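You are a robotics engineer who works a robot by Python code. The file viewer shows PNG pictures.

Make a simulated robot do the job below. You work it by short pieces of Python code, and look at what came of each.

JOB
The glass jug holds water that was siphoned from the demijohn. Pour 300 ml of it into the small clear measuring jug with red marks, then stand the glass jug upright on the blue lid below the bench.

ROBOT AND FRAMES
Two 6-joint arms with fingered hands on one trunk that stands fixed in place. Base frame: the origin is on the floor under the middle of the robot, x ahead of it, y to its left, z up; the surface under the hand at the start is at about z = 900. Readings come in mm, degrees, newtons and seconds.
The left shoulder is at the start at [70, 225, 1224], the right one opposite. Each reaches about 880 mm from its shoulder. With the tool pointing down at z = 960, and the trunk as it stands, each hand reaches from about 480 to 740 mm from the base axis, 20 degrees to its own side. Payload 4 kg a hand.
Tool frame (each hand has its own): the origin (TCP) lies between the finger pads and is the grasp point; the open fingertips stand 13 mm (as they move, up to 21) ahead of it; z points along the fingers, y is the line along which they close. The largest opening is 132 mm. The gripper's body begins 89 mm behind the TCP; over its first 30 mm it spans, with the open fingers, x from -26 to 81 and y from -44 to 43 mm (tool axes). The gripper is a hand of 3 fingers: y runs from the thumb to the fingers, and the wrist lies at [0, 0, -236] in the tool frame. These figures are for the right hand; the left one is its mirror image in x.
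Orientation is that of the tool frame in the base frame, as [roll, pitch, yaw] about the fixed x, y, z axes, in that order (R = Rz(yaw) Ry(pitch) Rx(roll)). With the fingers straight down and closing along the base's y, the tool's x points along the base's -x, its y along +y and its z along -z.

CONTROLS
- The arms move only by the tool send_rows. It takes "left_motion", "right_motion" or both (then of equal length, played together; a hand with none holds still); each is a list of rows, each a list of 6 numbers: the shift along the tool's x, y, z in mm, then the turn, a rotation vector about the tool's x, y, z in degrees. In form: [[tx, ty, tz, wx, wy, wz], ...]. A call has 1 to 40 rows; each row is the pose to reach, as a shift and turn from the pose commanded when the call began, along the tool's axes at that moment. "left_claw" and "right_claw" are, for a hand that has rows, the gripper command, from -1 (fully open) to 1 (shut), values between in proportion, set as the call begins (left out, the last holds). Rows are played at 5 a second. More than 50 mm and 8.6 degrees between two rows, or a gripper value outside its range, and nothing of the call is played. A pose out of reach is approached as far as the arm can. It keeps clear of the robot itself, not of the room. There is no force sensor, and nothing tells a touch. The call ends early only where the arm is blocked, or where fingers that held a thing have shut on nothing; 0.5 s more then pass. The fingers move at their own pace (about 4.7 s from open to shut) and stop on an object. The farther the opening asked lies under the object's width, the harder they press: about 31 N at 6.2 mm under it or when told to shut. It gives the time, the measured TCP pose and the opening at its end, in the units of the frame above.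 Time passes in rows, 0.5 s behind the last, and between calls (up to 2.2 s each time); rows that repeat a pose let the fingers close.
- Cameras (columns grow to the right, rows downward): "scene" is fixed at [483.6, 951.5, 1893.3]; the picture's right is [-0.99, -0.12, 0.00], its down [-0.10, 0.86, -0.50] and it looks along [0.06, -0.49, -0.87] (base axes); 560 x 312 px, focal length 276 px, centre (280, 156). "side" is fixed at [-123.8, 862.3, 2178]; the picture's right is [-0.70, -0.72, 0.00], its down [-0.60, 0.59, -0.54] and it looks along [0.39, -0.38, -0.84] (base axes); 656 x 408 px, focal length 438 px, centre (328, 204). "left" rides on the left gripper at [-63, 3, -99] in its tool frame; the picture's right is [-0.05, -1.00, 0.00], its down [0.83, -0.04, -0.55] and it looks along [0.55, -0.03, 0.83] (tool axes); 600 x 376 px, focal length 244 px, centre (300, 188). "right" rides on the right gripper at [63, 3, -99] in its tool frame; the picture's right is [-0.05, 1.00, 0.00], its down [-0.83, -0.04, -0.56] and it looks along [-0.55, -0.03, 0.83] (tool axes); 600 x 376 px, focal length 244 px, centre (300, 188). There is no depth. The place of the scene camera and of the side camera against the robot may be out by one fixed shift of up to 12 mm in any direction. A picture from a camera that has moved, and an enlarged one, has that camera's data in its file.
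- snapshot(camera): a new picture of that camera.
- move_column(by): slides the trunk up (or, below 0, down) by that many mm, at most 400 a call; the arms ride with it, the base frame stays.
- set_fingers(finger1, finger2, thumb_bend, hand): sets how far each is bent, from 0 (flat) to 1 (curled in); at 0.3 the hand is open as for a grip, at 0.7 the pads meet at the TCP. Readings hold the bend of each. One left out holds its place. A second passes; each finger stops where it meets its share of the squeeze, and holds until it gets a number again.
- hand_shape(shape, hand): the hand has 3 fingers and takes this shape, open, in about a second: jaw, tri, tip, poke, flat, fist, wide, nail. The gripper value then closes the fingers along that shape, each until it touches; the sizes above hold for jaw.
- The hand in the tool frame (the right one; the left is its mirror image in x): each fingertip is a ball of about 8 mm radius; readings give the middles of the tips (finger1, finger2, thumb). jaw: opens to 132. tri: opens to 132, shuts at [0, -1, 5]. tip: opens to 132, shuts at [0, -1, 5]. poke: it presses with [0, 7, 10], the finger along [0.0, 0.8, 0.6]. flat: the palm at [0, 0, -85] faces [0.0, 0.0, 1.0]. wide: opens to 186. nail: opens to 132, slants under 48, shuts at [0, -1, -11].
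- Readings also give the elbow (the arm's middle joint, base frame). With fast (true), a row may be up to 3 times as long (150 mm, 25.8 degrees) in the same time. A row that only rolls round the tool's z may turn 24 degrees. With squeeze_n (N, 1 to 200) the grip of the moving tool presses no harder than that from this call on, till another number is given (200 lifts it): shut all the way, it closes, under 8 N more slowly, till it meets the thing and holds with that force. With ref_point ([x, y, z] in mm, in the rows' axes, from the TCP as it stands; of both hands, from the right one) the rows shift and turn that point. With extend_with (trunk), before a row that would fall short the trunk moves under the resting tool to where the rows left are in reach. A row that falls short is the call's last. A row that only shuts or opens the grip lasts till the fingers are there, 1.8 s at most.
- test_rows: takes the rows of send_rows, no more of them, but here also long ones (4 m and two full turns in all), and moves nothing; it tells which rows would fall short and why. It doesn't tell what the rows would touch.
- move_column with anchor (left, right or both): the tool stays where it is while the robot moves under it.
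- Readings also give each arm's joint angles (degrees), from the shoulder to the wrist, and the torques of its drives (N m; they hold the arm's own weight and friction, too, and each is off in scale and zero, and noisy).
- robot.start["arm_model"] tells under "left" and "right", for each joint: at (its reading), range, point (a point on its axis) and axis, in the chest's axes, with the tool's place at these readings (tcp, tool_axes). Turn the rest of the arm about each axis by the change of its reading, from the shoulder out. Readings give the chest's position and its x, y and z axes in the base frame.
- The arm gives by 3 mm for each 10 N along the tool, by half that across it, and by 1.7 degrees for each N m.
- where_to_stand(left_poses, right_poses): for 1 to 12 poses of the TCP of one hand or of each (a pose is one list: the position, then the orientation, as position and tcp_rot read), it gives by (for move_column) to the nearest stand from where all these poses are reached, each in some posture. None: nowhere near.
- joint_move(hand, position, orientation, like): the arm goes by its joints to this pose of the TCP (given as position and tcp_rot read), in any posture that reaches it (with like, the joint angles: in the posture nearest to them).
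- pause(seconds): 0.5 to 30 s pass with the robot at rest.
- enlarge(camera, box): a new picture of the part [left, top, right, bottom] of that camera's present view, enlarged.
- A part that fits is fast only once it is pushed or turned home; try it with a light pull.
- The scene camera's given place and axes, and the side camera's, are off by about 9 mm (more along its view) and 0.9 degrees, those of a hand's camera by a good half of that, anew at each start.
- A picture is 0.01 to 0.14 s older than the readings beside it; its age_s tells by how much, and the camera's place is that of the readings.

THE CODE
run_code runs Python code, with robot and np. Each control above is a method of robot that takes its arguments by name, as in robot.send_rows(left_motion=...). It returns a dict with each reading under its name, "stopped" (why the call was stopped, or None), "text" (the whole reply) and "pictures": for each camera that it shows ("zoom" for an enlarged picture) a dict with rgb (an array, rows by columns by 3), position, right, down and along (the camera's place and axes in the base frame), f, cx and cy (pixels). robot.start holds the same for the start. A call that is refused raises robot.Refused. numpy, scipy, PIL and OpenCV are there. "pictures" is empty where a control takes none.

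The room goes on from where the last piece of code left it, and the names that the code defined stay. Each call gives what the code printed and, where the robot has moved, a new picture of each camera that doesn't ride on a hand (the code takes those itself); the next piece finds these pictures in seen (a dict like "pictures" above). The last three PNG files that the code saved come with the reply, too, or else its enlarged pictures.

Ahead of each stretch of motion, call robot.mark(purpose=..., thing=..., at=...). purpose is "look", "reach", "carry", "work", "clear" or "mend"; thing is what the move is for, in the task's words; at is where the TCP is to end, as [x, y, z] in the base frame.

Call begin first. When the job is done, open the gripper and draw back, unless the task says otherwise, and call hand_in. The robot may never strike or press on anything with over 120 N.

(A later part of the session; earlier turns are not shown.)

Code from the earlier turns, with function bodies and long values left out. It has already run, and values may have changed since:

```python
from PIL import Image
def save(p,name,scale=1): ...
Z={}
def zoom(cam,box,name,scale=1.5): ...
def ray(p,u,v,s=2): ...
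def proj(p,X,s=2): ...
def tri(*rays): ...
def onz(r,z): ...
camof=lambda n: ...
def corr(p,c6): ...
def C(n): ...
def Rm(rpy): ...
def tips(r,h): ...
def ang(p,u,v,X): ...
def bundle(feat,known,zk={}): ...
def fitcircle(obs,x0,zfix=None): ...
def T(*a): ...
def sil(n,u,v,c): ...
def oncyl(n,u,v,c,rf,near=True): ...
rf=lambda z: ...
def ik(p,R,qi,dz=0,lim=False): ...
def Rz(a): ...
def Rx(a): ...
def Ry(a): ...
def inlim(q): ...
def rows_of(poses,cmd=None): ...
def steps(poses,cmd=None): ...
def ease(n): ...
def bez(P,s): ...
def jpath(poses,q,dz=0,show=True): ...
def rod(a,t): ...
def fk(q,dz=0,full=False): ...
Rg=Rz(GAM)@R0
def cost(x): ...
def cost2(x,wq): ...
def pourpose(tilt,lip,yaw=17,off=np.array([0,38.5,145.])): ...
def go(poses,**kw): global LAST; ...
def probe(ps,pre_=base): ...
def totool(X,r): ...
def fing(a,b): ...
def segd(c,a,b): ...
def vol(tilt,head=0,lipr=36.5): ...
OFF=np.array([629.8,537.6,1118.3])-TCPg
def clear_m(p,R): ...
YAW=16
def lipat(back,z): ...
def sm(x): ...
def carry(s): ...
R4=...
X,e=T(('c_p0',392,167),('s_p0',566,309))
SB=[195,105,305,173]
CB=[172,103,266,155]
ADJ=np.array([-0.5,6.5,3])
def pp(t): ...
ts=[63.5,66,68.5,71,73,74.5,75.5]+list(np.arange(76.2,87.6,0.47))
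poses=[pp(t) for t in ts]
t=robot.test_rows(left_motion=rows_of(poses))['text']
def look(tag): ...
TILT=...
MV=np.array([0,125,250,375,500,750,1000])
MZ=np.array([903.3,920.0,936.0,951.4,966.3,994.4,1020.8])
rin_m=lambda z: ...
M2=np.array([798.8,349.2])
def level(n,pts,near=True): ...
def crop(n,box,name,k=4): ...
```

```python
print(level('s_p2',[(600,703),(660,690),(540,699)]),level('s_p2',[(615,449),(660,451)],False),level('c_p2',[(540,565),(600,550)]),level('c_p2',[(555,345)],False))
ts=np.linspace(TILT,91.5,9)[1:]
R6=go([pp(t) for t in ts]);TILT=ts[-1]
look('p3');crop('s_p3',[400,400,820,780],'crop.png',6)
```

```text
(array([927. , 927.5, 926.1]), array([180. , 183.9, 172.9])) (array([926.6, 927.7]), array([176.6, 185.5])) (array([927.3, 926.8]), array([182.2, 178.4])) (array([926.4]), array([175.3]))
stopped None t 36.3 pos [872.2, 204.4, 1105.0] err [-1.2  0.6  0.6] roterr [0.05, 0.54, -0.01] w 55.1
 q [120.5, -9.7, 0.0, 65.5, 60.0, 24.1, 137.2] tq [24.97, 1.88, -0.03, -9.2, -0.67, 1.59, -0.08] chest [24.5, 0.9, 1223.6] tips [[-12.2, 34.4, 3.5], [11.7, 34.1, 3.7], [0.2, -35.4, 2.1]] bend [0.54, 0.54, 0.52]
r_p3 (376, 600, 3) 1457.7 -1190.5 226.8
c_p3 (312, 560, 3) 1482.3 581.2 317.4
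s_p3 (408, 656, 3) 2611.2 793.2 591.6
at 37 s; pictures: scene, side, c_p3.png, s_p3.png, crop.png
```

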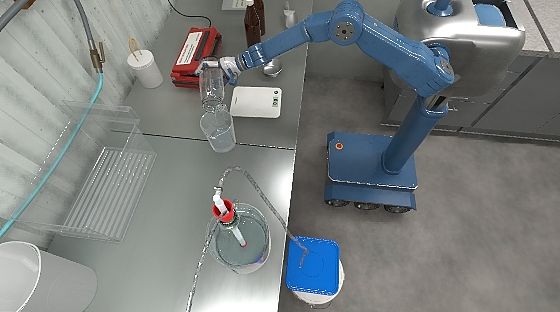

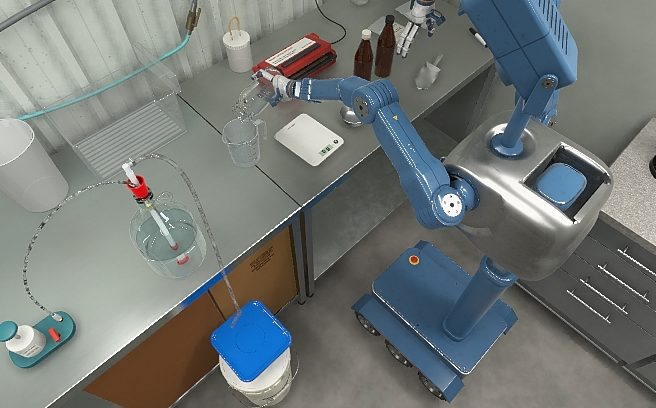

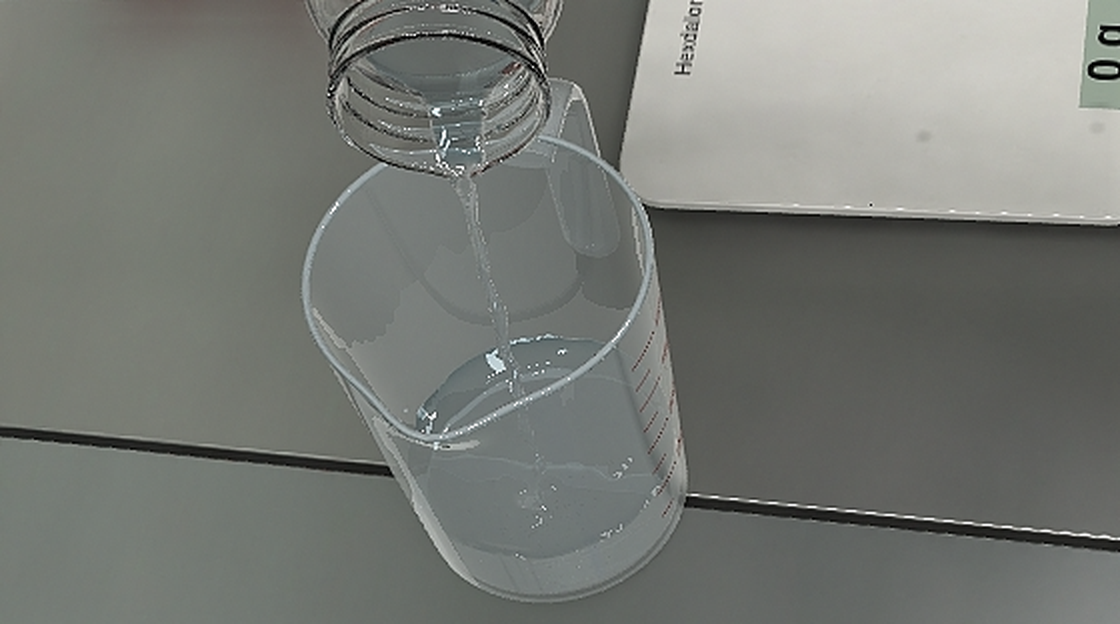

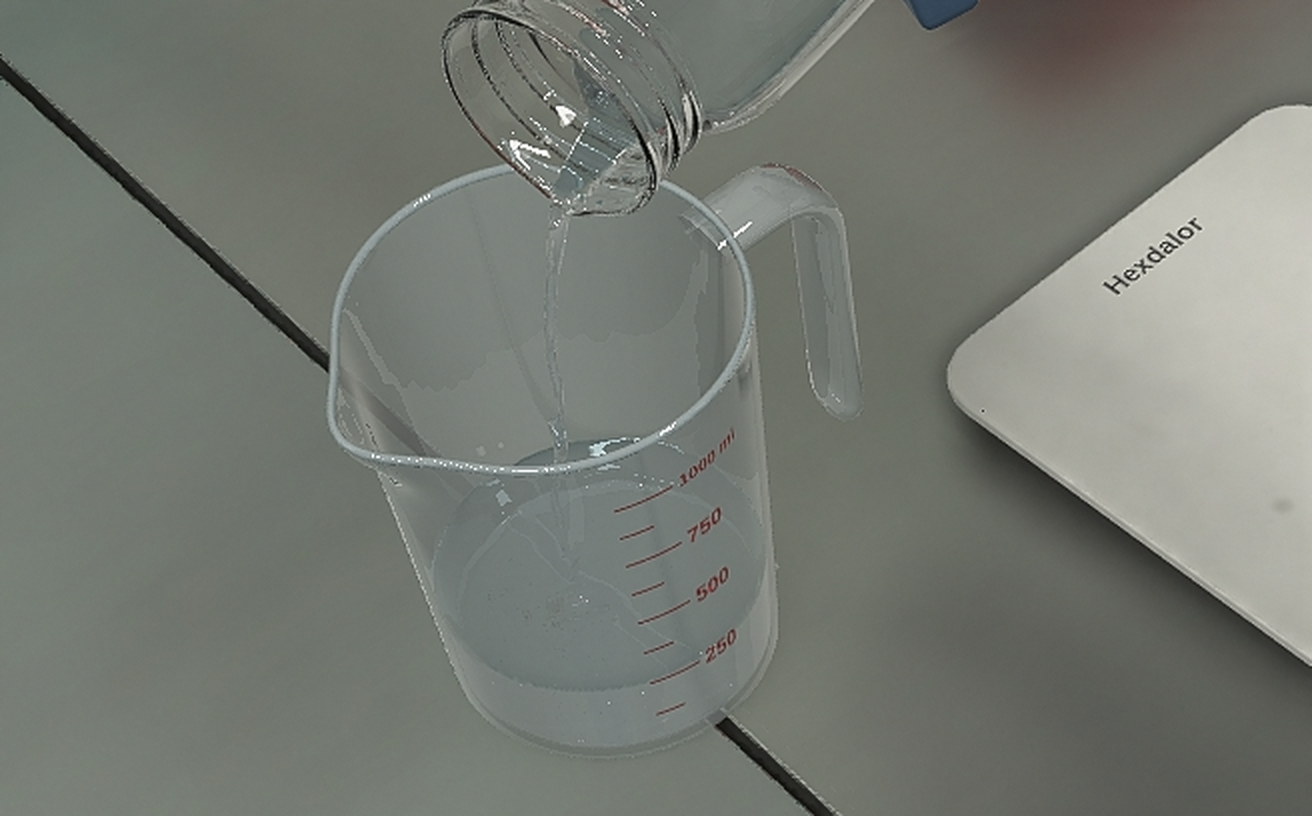

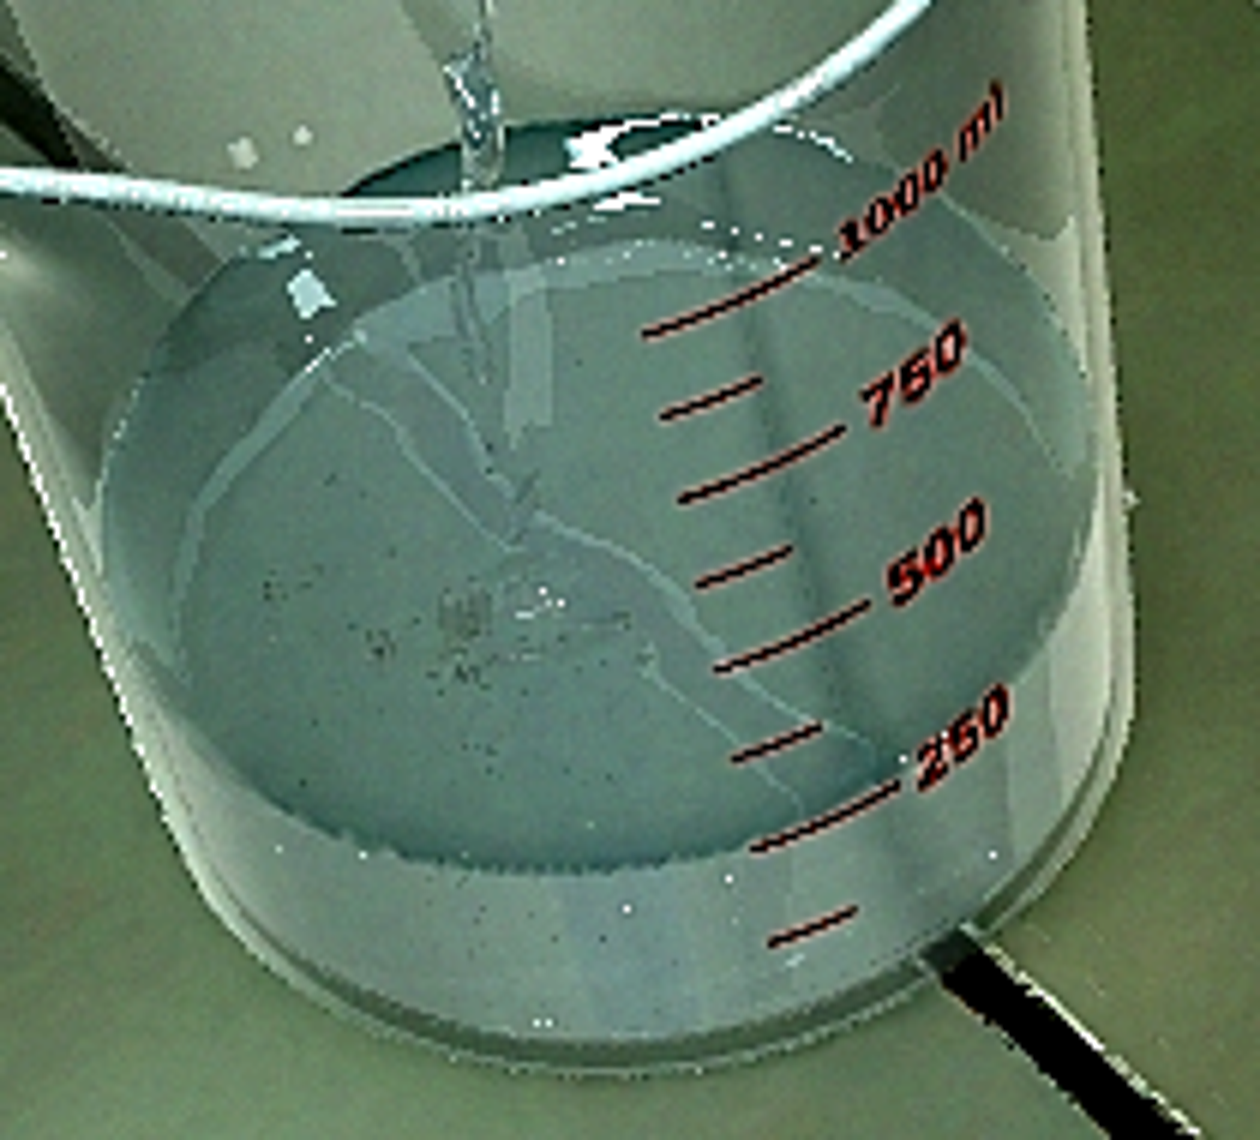

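```python
print(level('s_p3',[(600,691),(660,681),(540,689)]),level('s_p3',[(615,439),(660,441)],False),level('c_p3',[(540,558),(600,543)]),level('c_p3',[(550,336)],False))
look('p4')
zoom('scene',[172,60,276,118],'c_res',2)
zoom('side',[210,62,320,130],'s_res',2)
crop('s_p4',[400,400,820,780],'crop.png',6)
```

```text
(array([933.2, 931.9, 931.8]), array([228.3, 217.9, 217.2])) (array([931. , 932.3]), array([211. , 221.1])) (array([932.7, 931.6]), array([224.6, 215.5])) (array([932.]), array([218.9]))
r_p4 (376, 600, 3) 1457.7 -1190.5 226.8
c_p4 (312, 560, 3) 1482.3 581.2 317.4
s_p4 (408, 656, 3) 2611.2 793.2 591.6
c_res (312, 560, 3) 1482.3 581.2 516.4
s_res (408, 656, 3) 2611.2 703.7 848.1
at 42 s; pictures: c_res.png, s_res.png, crop.png
```

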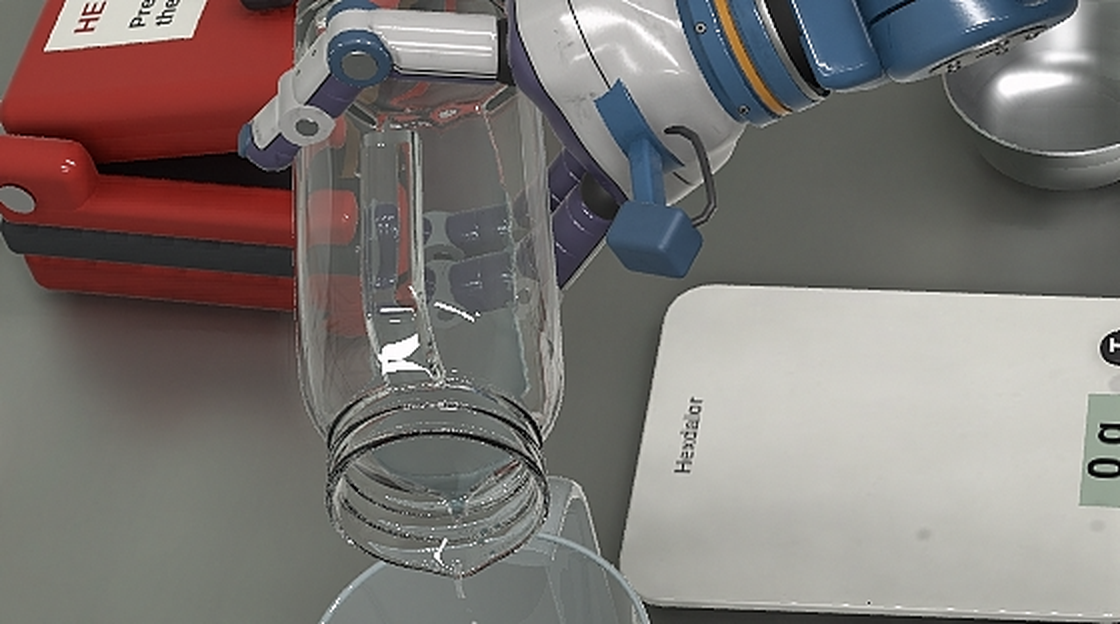

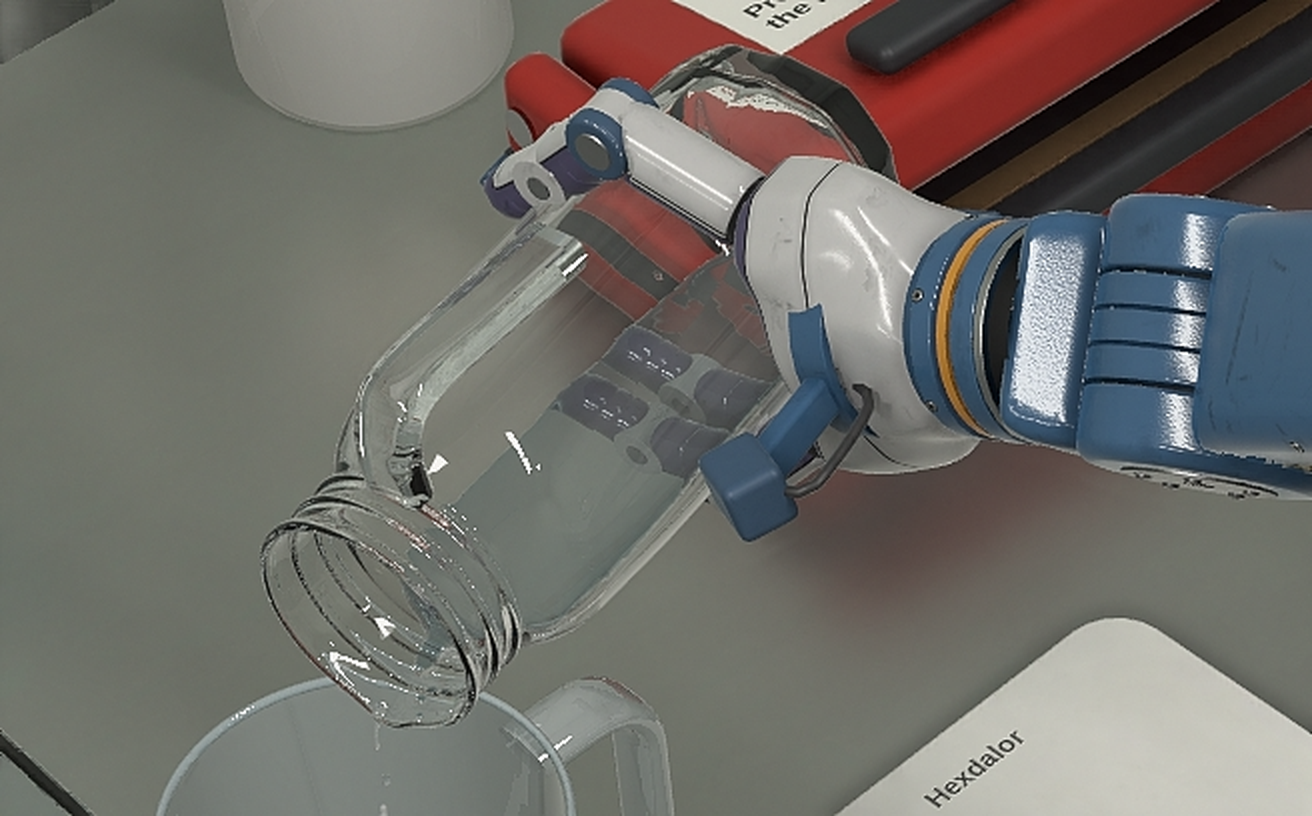

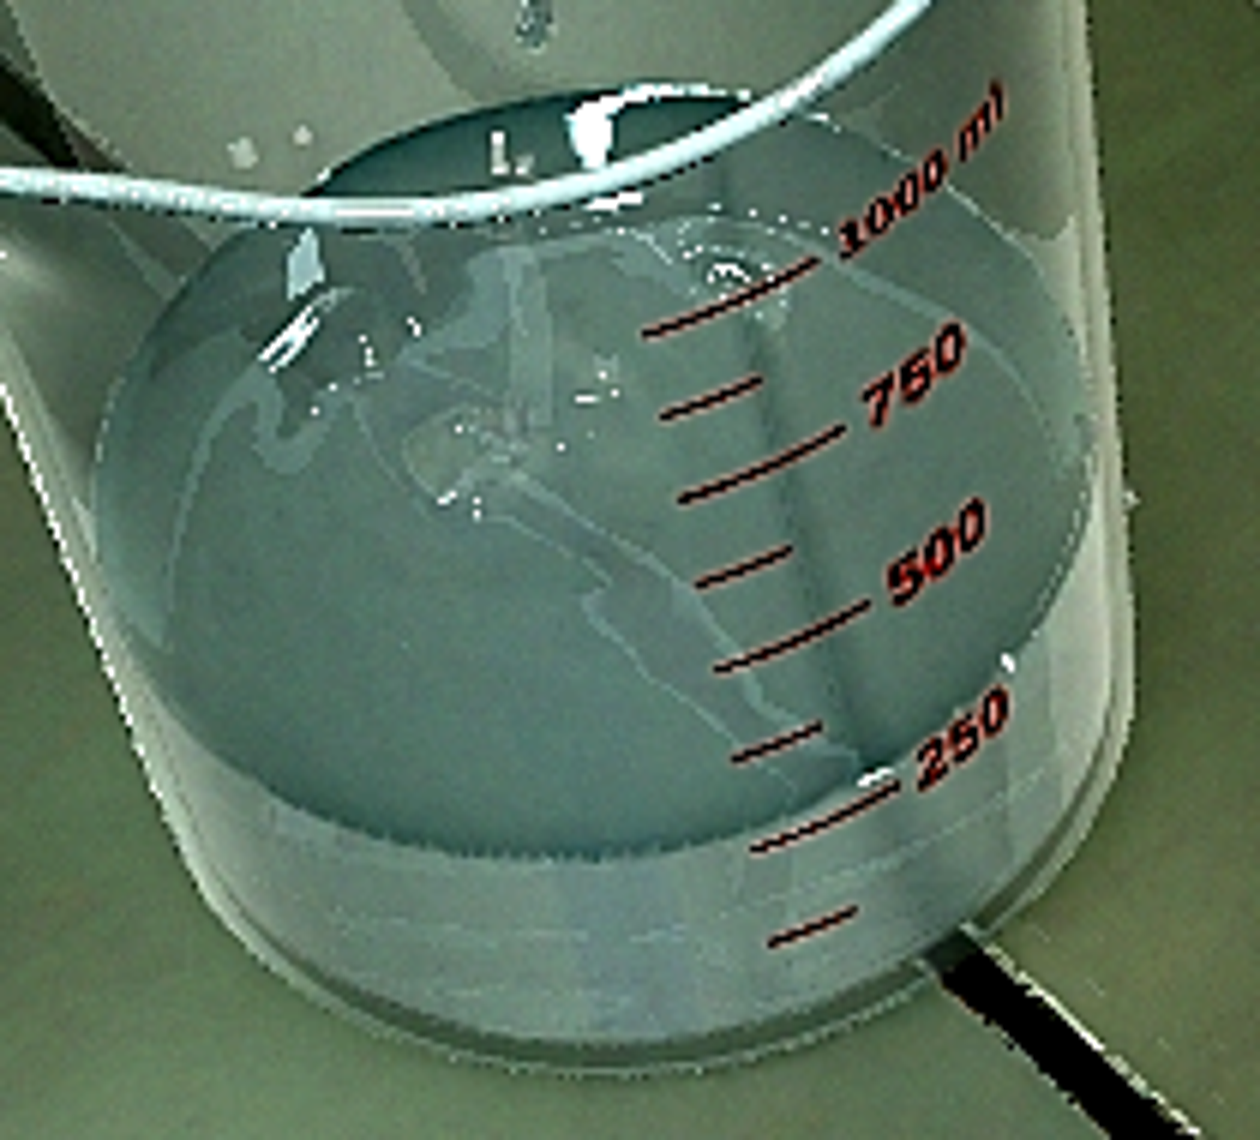

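```python
print(level('s_p4',[(600,686.7),(660,674),(540,683)]),level('s_p4',[(615,429),(560,436)],False))
ts=np.linspace(TILT,97,10)[1:]
R7=go([pp(t) for t in ts]);TILT=ts[-1]
look('p5');crop('s_p5',[400,400,820,780],'crop.png',6)
```

```text
(array([935.5, 935.3, 935.2]), array([245.7, 244.6, 243.5])) (array([935.4, 935.3]), array([245.1, 244.4]))
stopped None t 46.6 pos [871.2, 207.6, 1117.4] err [-1.1  0.   0.5] roterr [0.2, 0.37, 0.36] w 55.1
 q [122.4, -8.7, 0.0, 67.0, 55.4, 22.3, 146.0] tq [23.69, 1.55, 0.08, -9.18, -0.59, 1.69, -0.03] chest [24.4, 0.8, 1223.6] tips [[-12.2, 34.4, 3.5], [11.7, 34.1, 3.7], [0.2, -35.4, 2.1]] bend [0.54, 0.54, 0.51]
r_p5 (376, 600, 3) 1457.7 -1190.5 226.8
c_p5 (312, 560, 3) 1482.3 581.2 317.4
s_p5 (408, 656, 3) 2611.2 793.2 591.6
at 48 s; pictures: scene, side, c_p5.png, s_p5.png, crop.png
```

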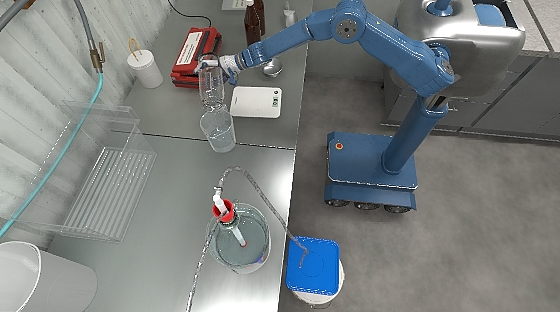

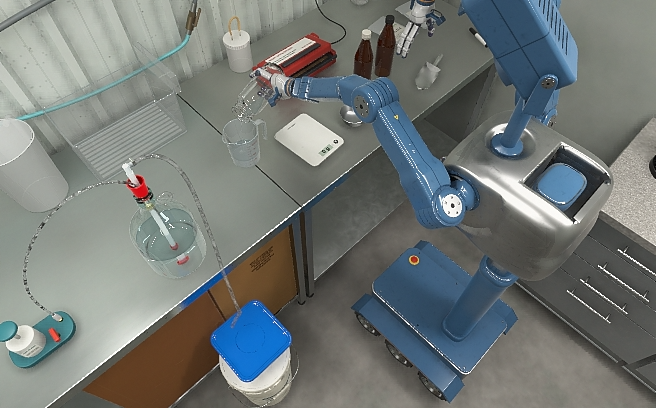

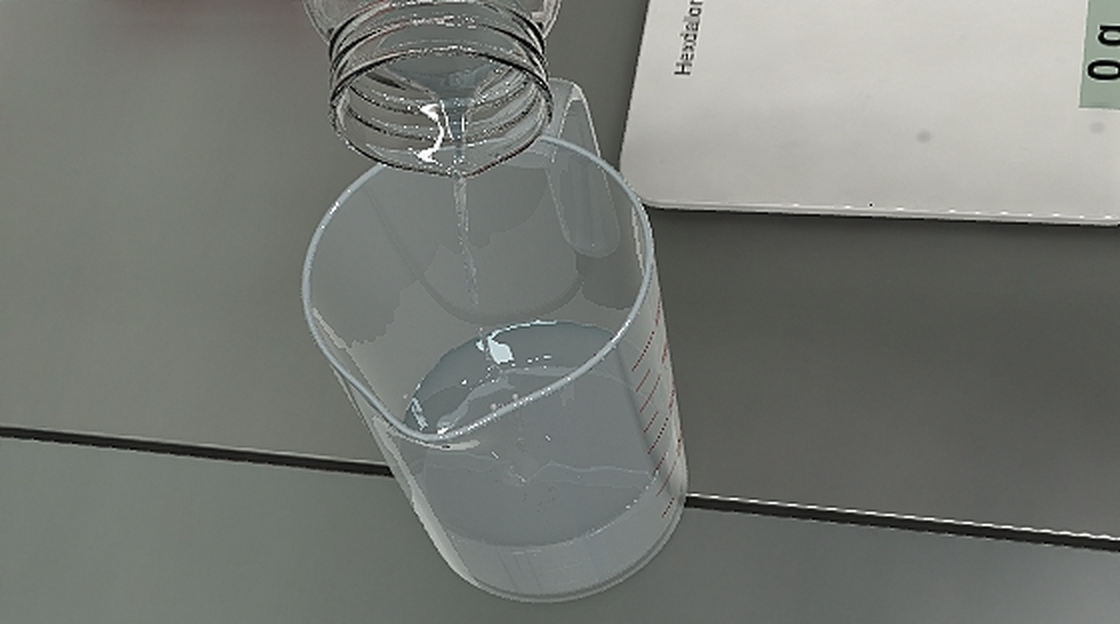

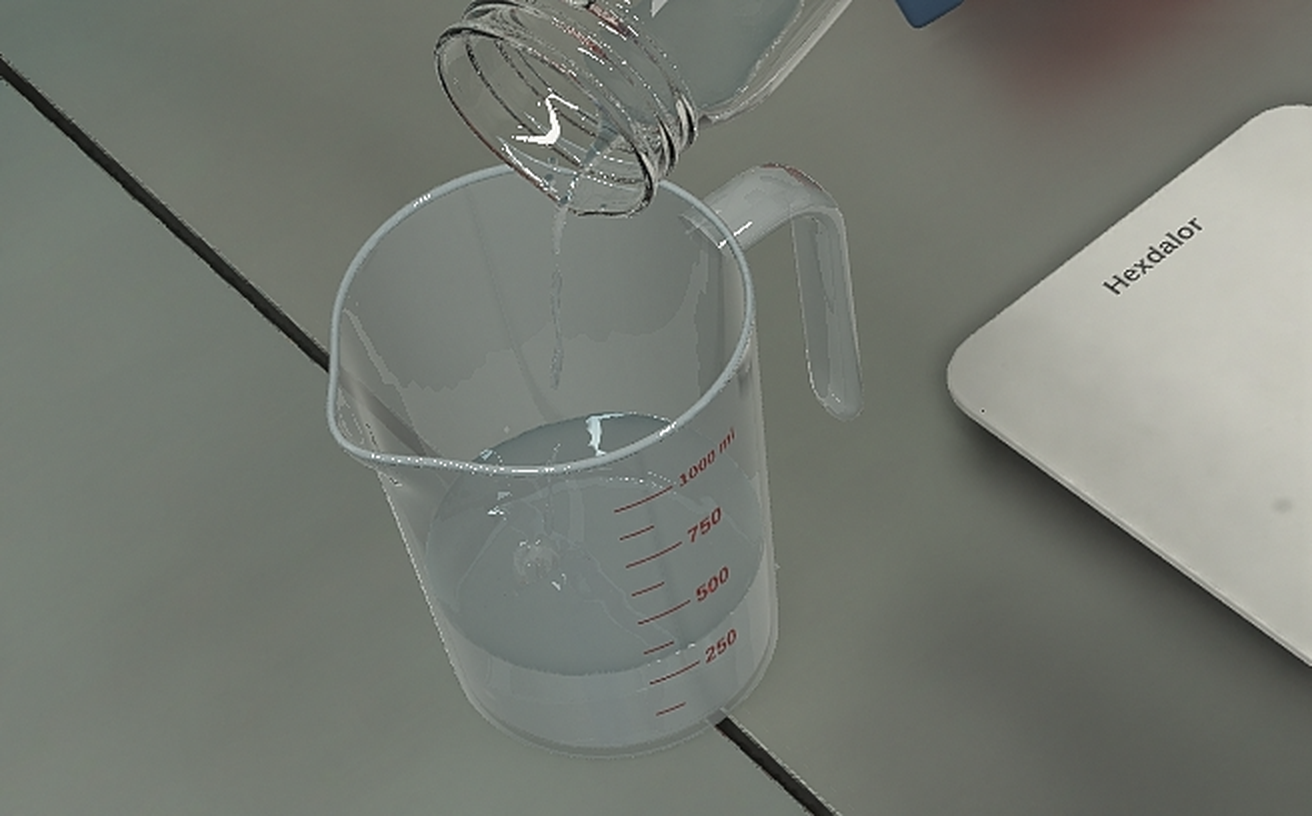

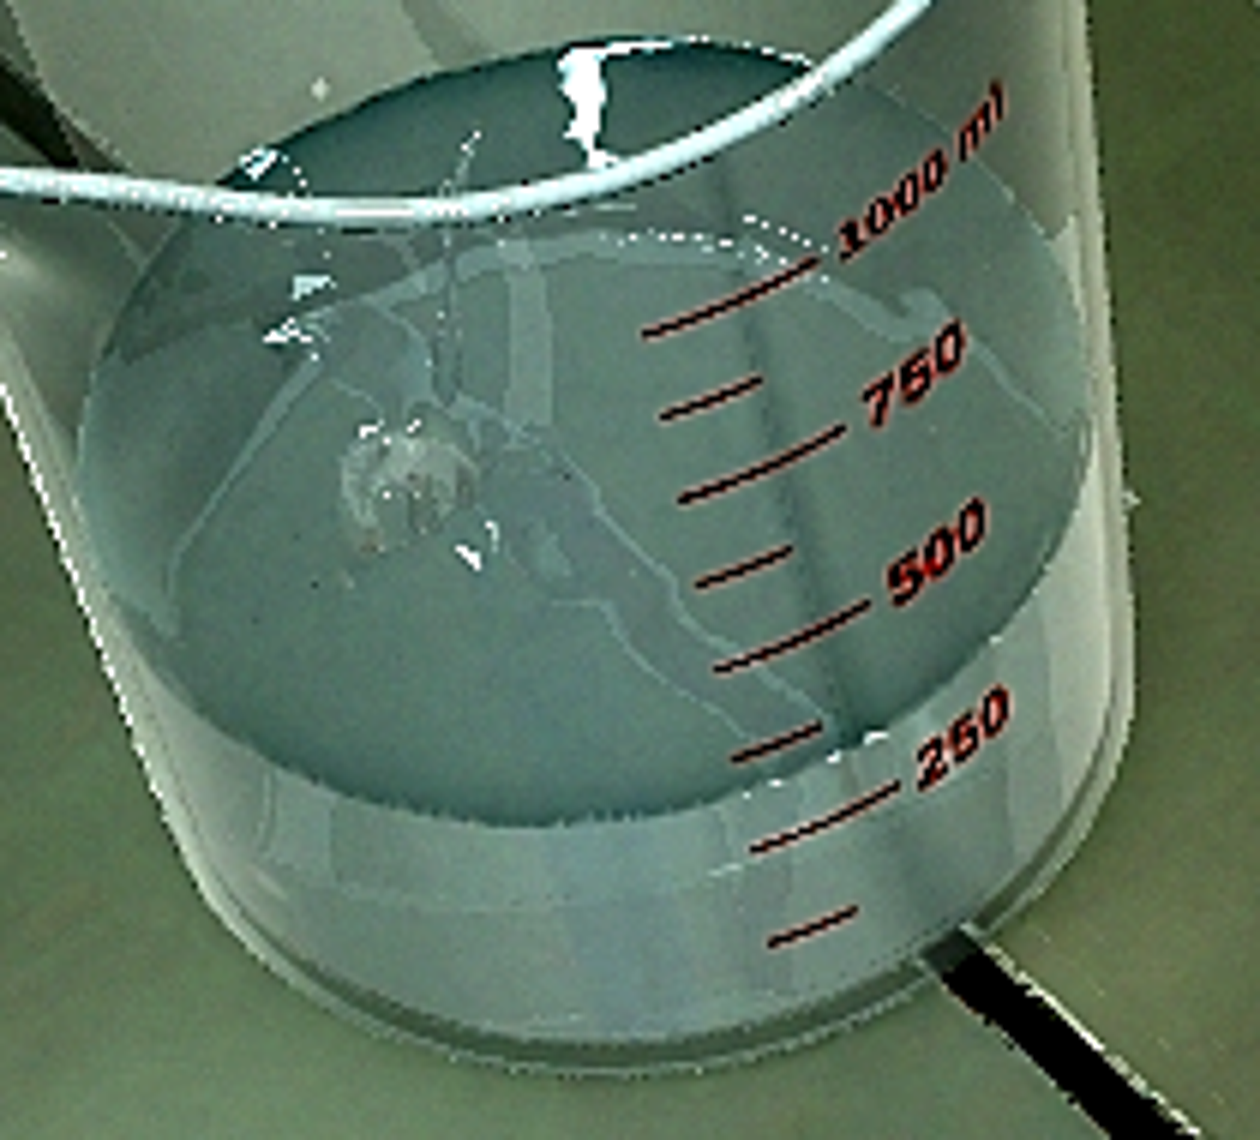

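```python
ts=[93,88,82,76,70,65,62]
def pb(t):
    z=np.interp(t,[62,66,70,75,80,85,90,100,110],[1112,1101,1092,1083,1076,1071,1068,1066,1066])
    return pourpose(t,lipat(23,z)+ADJ,YAW,OFF)
R8=go([pb(t) for t in ts]);TILT=62
look('p6');crop('s_p6',[400,400,820,780],'crop.png',6)
print(level('s_p5',[(600,674),(660,659),(540,673)]),level('s_p5',[(615,412),(560,421)],False))
```

```text
stopped None t 52.7 pos [873.5, 204.5, 1073.9] err [ 0.7 -1.3  0.3] roterr [0.02, 0.28, 0.34] w 55.1
 q [112.3, -13.1, 0.0, 56.4, 74.9, 35.7, 97.5] tq [24.23, 1.12, 0.06, -8.89, -0.98, 1.32, 0.03] chest [24.3, 0.9, 1223.6] tips [[-12.2, 34.4, 3.5], [11.7, 34.1, 3.7], [0.2, -35.4, 2.1]] bend [0.54, 0.54, 0.51]
r_p6 (376, 600, 3) 1457.7 -1190.5 226.8
c_p6 (312, 560, 3) 1482.3 581.2 317.4
s_p6 (408, 656, 3) 2611.2 793.2 591.6
(array([941.9, 942.5, 940.7]), array([298.2, 302.7, 288.2])) (array([942.8, 941.5]), array([305.5, 294.6]))
at 54 s; pictures: scene, side, c_p6.png, s_p6.png, crop.png
```

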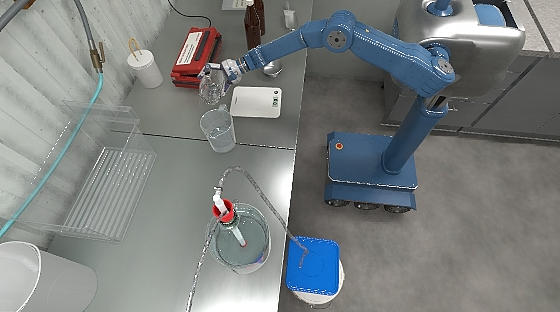

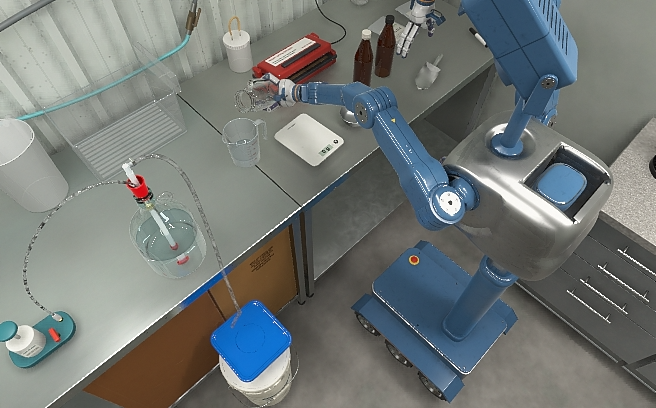

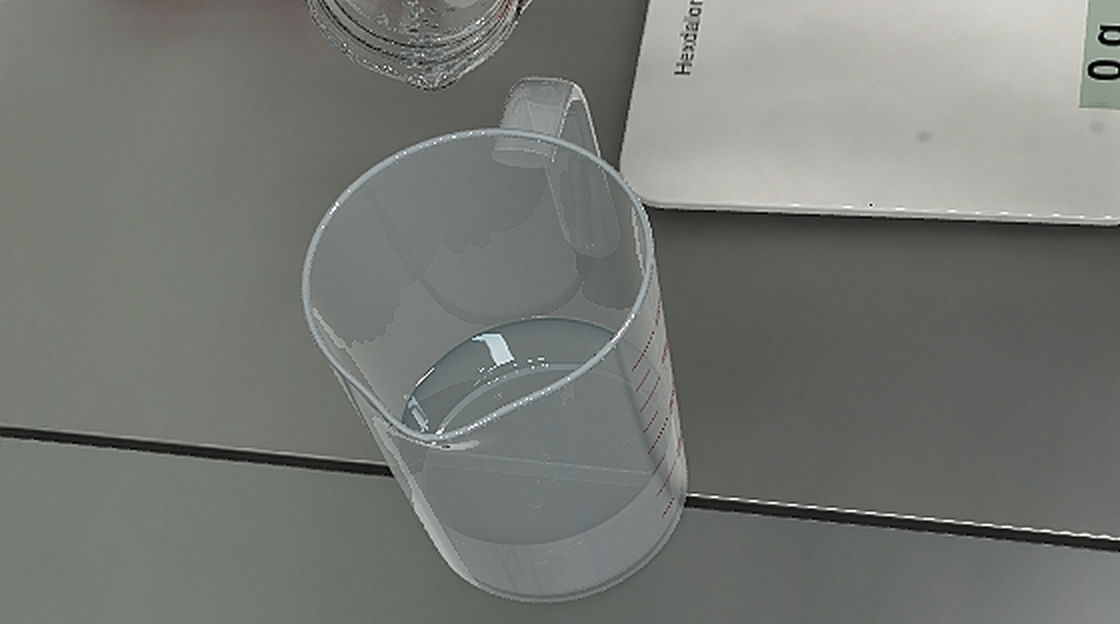

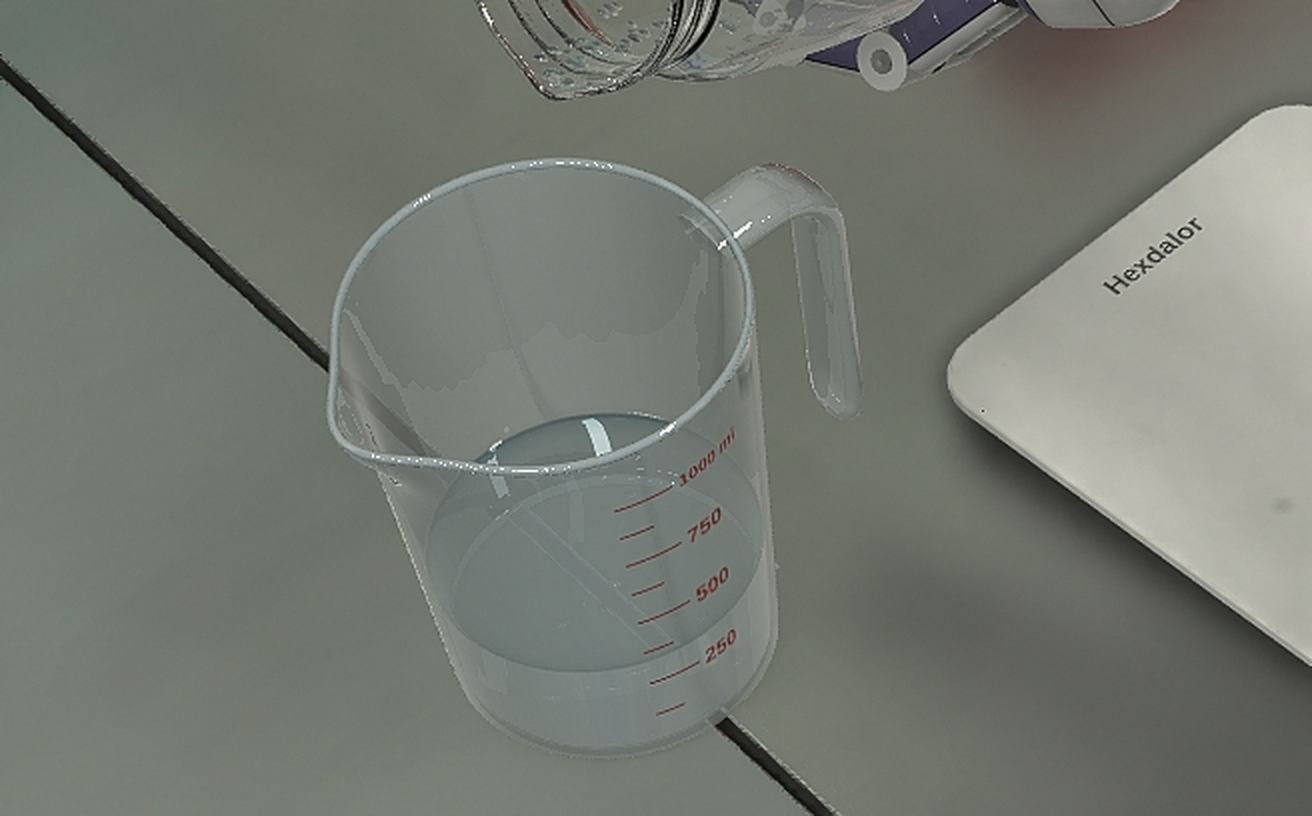

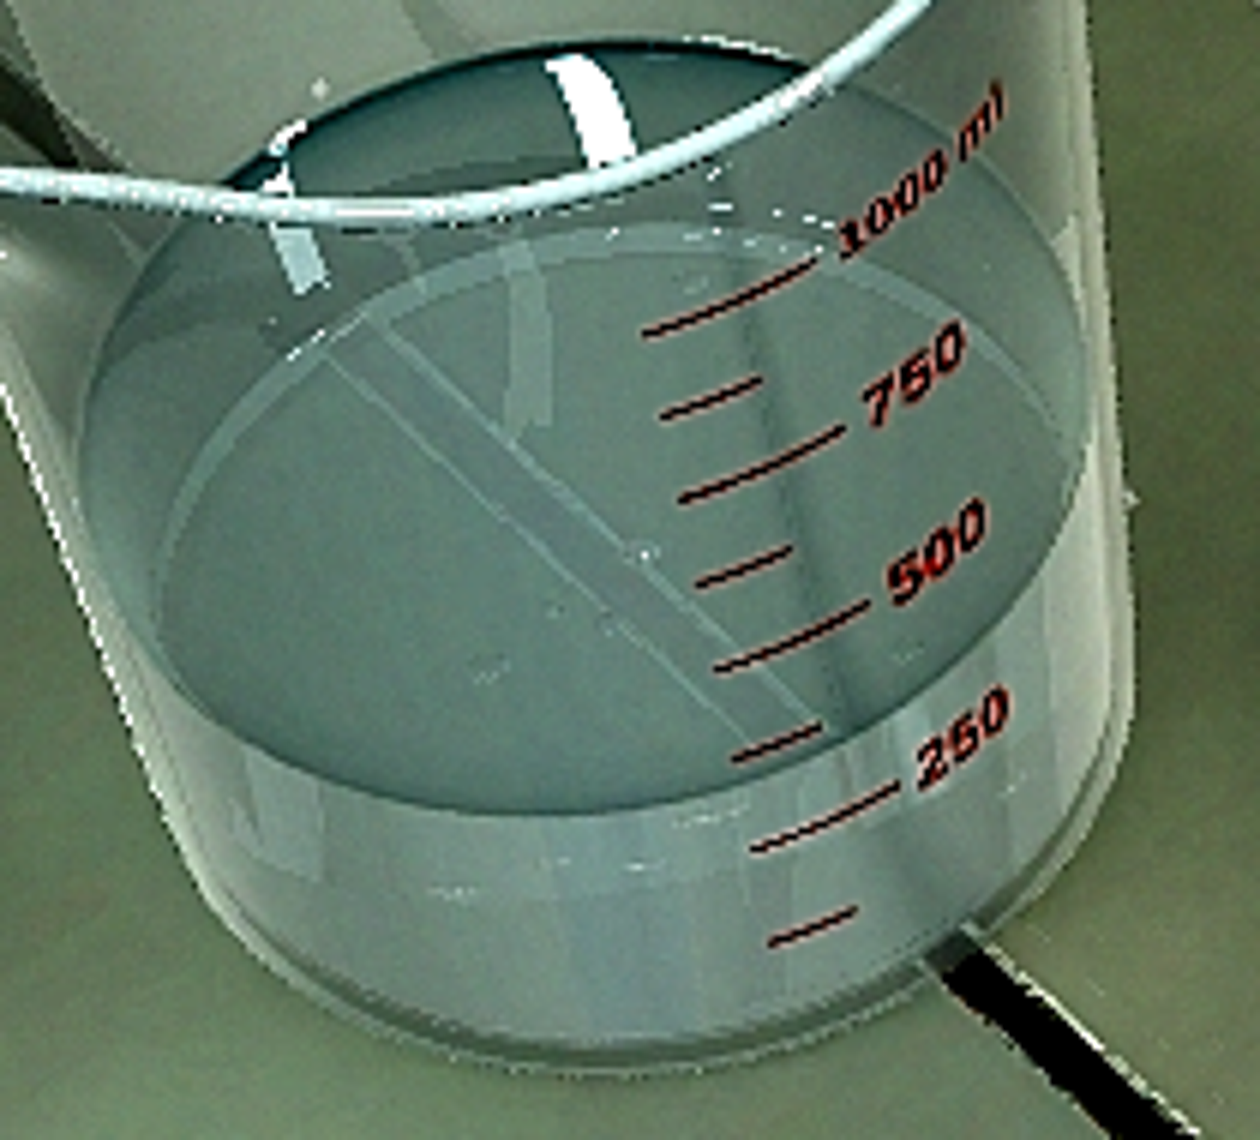

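```python
cp=lambda pts:[(400+u/3,400+v/3) for u,v in pts]
near=cp([(540,817),(400,803),(280,762),(180,685),(680,803),(820,750),(930,675),(1020,570)]);far=cp([(645,40),(500,55),(400,82),(760,50),(960,140),(1050,250),(150,270)])
print(level('s_p6',near),level('s_p6',far,False))
print(level('c_p6',[(520,544),(580,533),(470,537),(630,502)]),level('c_p6',[(545,317),(480,331),(600,324)],False))
x,f=fitcircle({'s_p6':near+far+cp([(80,480),(1088,390)]),'c_p6':[(520,544),(580,533),(470,537),(630,502),(545,317),(480,331),(600,324)]},[799,349,942,50]);print(x,np.abs(f).max())
x,f=fitcircle({'s_e':[(600,759),(540,750),(490,722),(680,746),(750,693),(775,645)],'c_e':[(600,597),(680,583),(730,543),(757,495),(540,588)]},[799,349,900,50]);print('base',x,np.abs(f).max())
print('marks on outer wall',[oncyl('s_e',u,v,M2,lambda z:49.9+z*9.3/146)[2].round(1) for u,v in [(671,710),(676,674),(659,649),(665,614),(654,557),(644,501)]])
zoom('side',[210,62,320,130],'s_res',2)
Z['l6']=robot.snapshot(camera='left')['pictures']['left'];save(Z['l6'],'l6.png',2)
zoom('scene',[260,225,370,305],'c_lid2',2)
```

```text
(array([943.2, 942.9, 942.3, 943.8, 943.1, 944. , 945.2, 947. ]), array([308.8, 305.6, 301. , 313.2, 307.5, 315.3, 324.7, 339.7])) (array([942.2, 942. , 942.2, 942.7, 942.6, 940.8, 941.6]), array([300.7, 298.5, 300.2, 304.4, 303.4, 288.6, 295.6]))
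(array([944.2, 944.3, 942.7, 945. ]), array([316.9, 317.4, 304.6, 323.1])) (array([943.6, 944.3, 944.4]), array([311.4, 317. , 318.2]))
[798.3 349.7 944.   50.2] 1.3020696884285314
base [798.2 349.8 900.3  49.8] 0.8904992624420416
marks on outer wall [np.float64(918.5), np.float64(935.0), np.float64(950.3), np.float64(965.6), np.float64(993.9), np.float64(1020.6)]
s_res (408, 656, 3) 2611.2 703.7 848.1
c_lid2 (312, 560, 3) 1074.6 143.5 -269.1
at 54 s; pictures: s_res.png, l6.png, c_lid2.png
```

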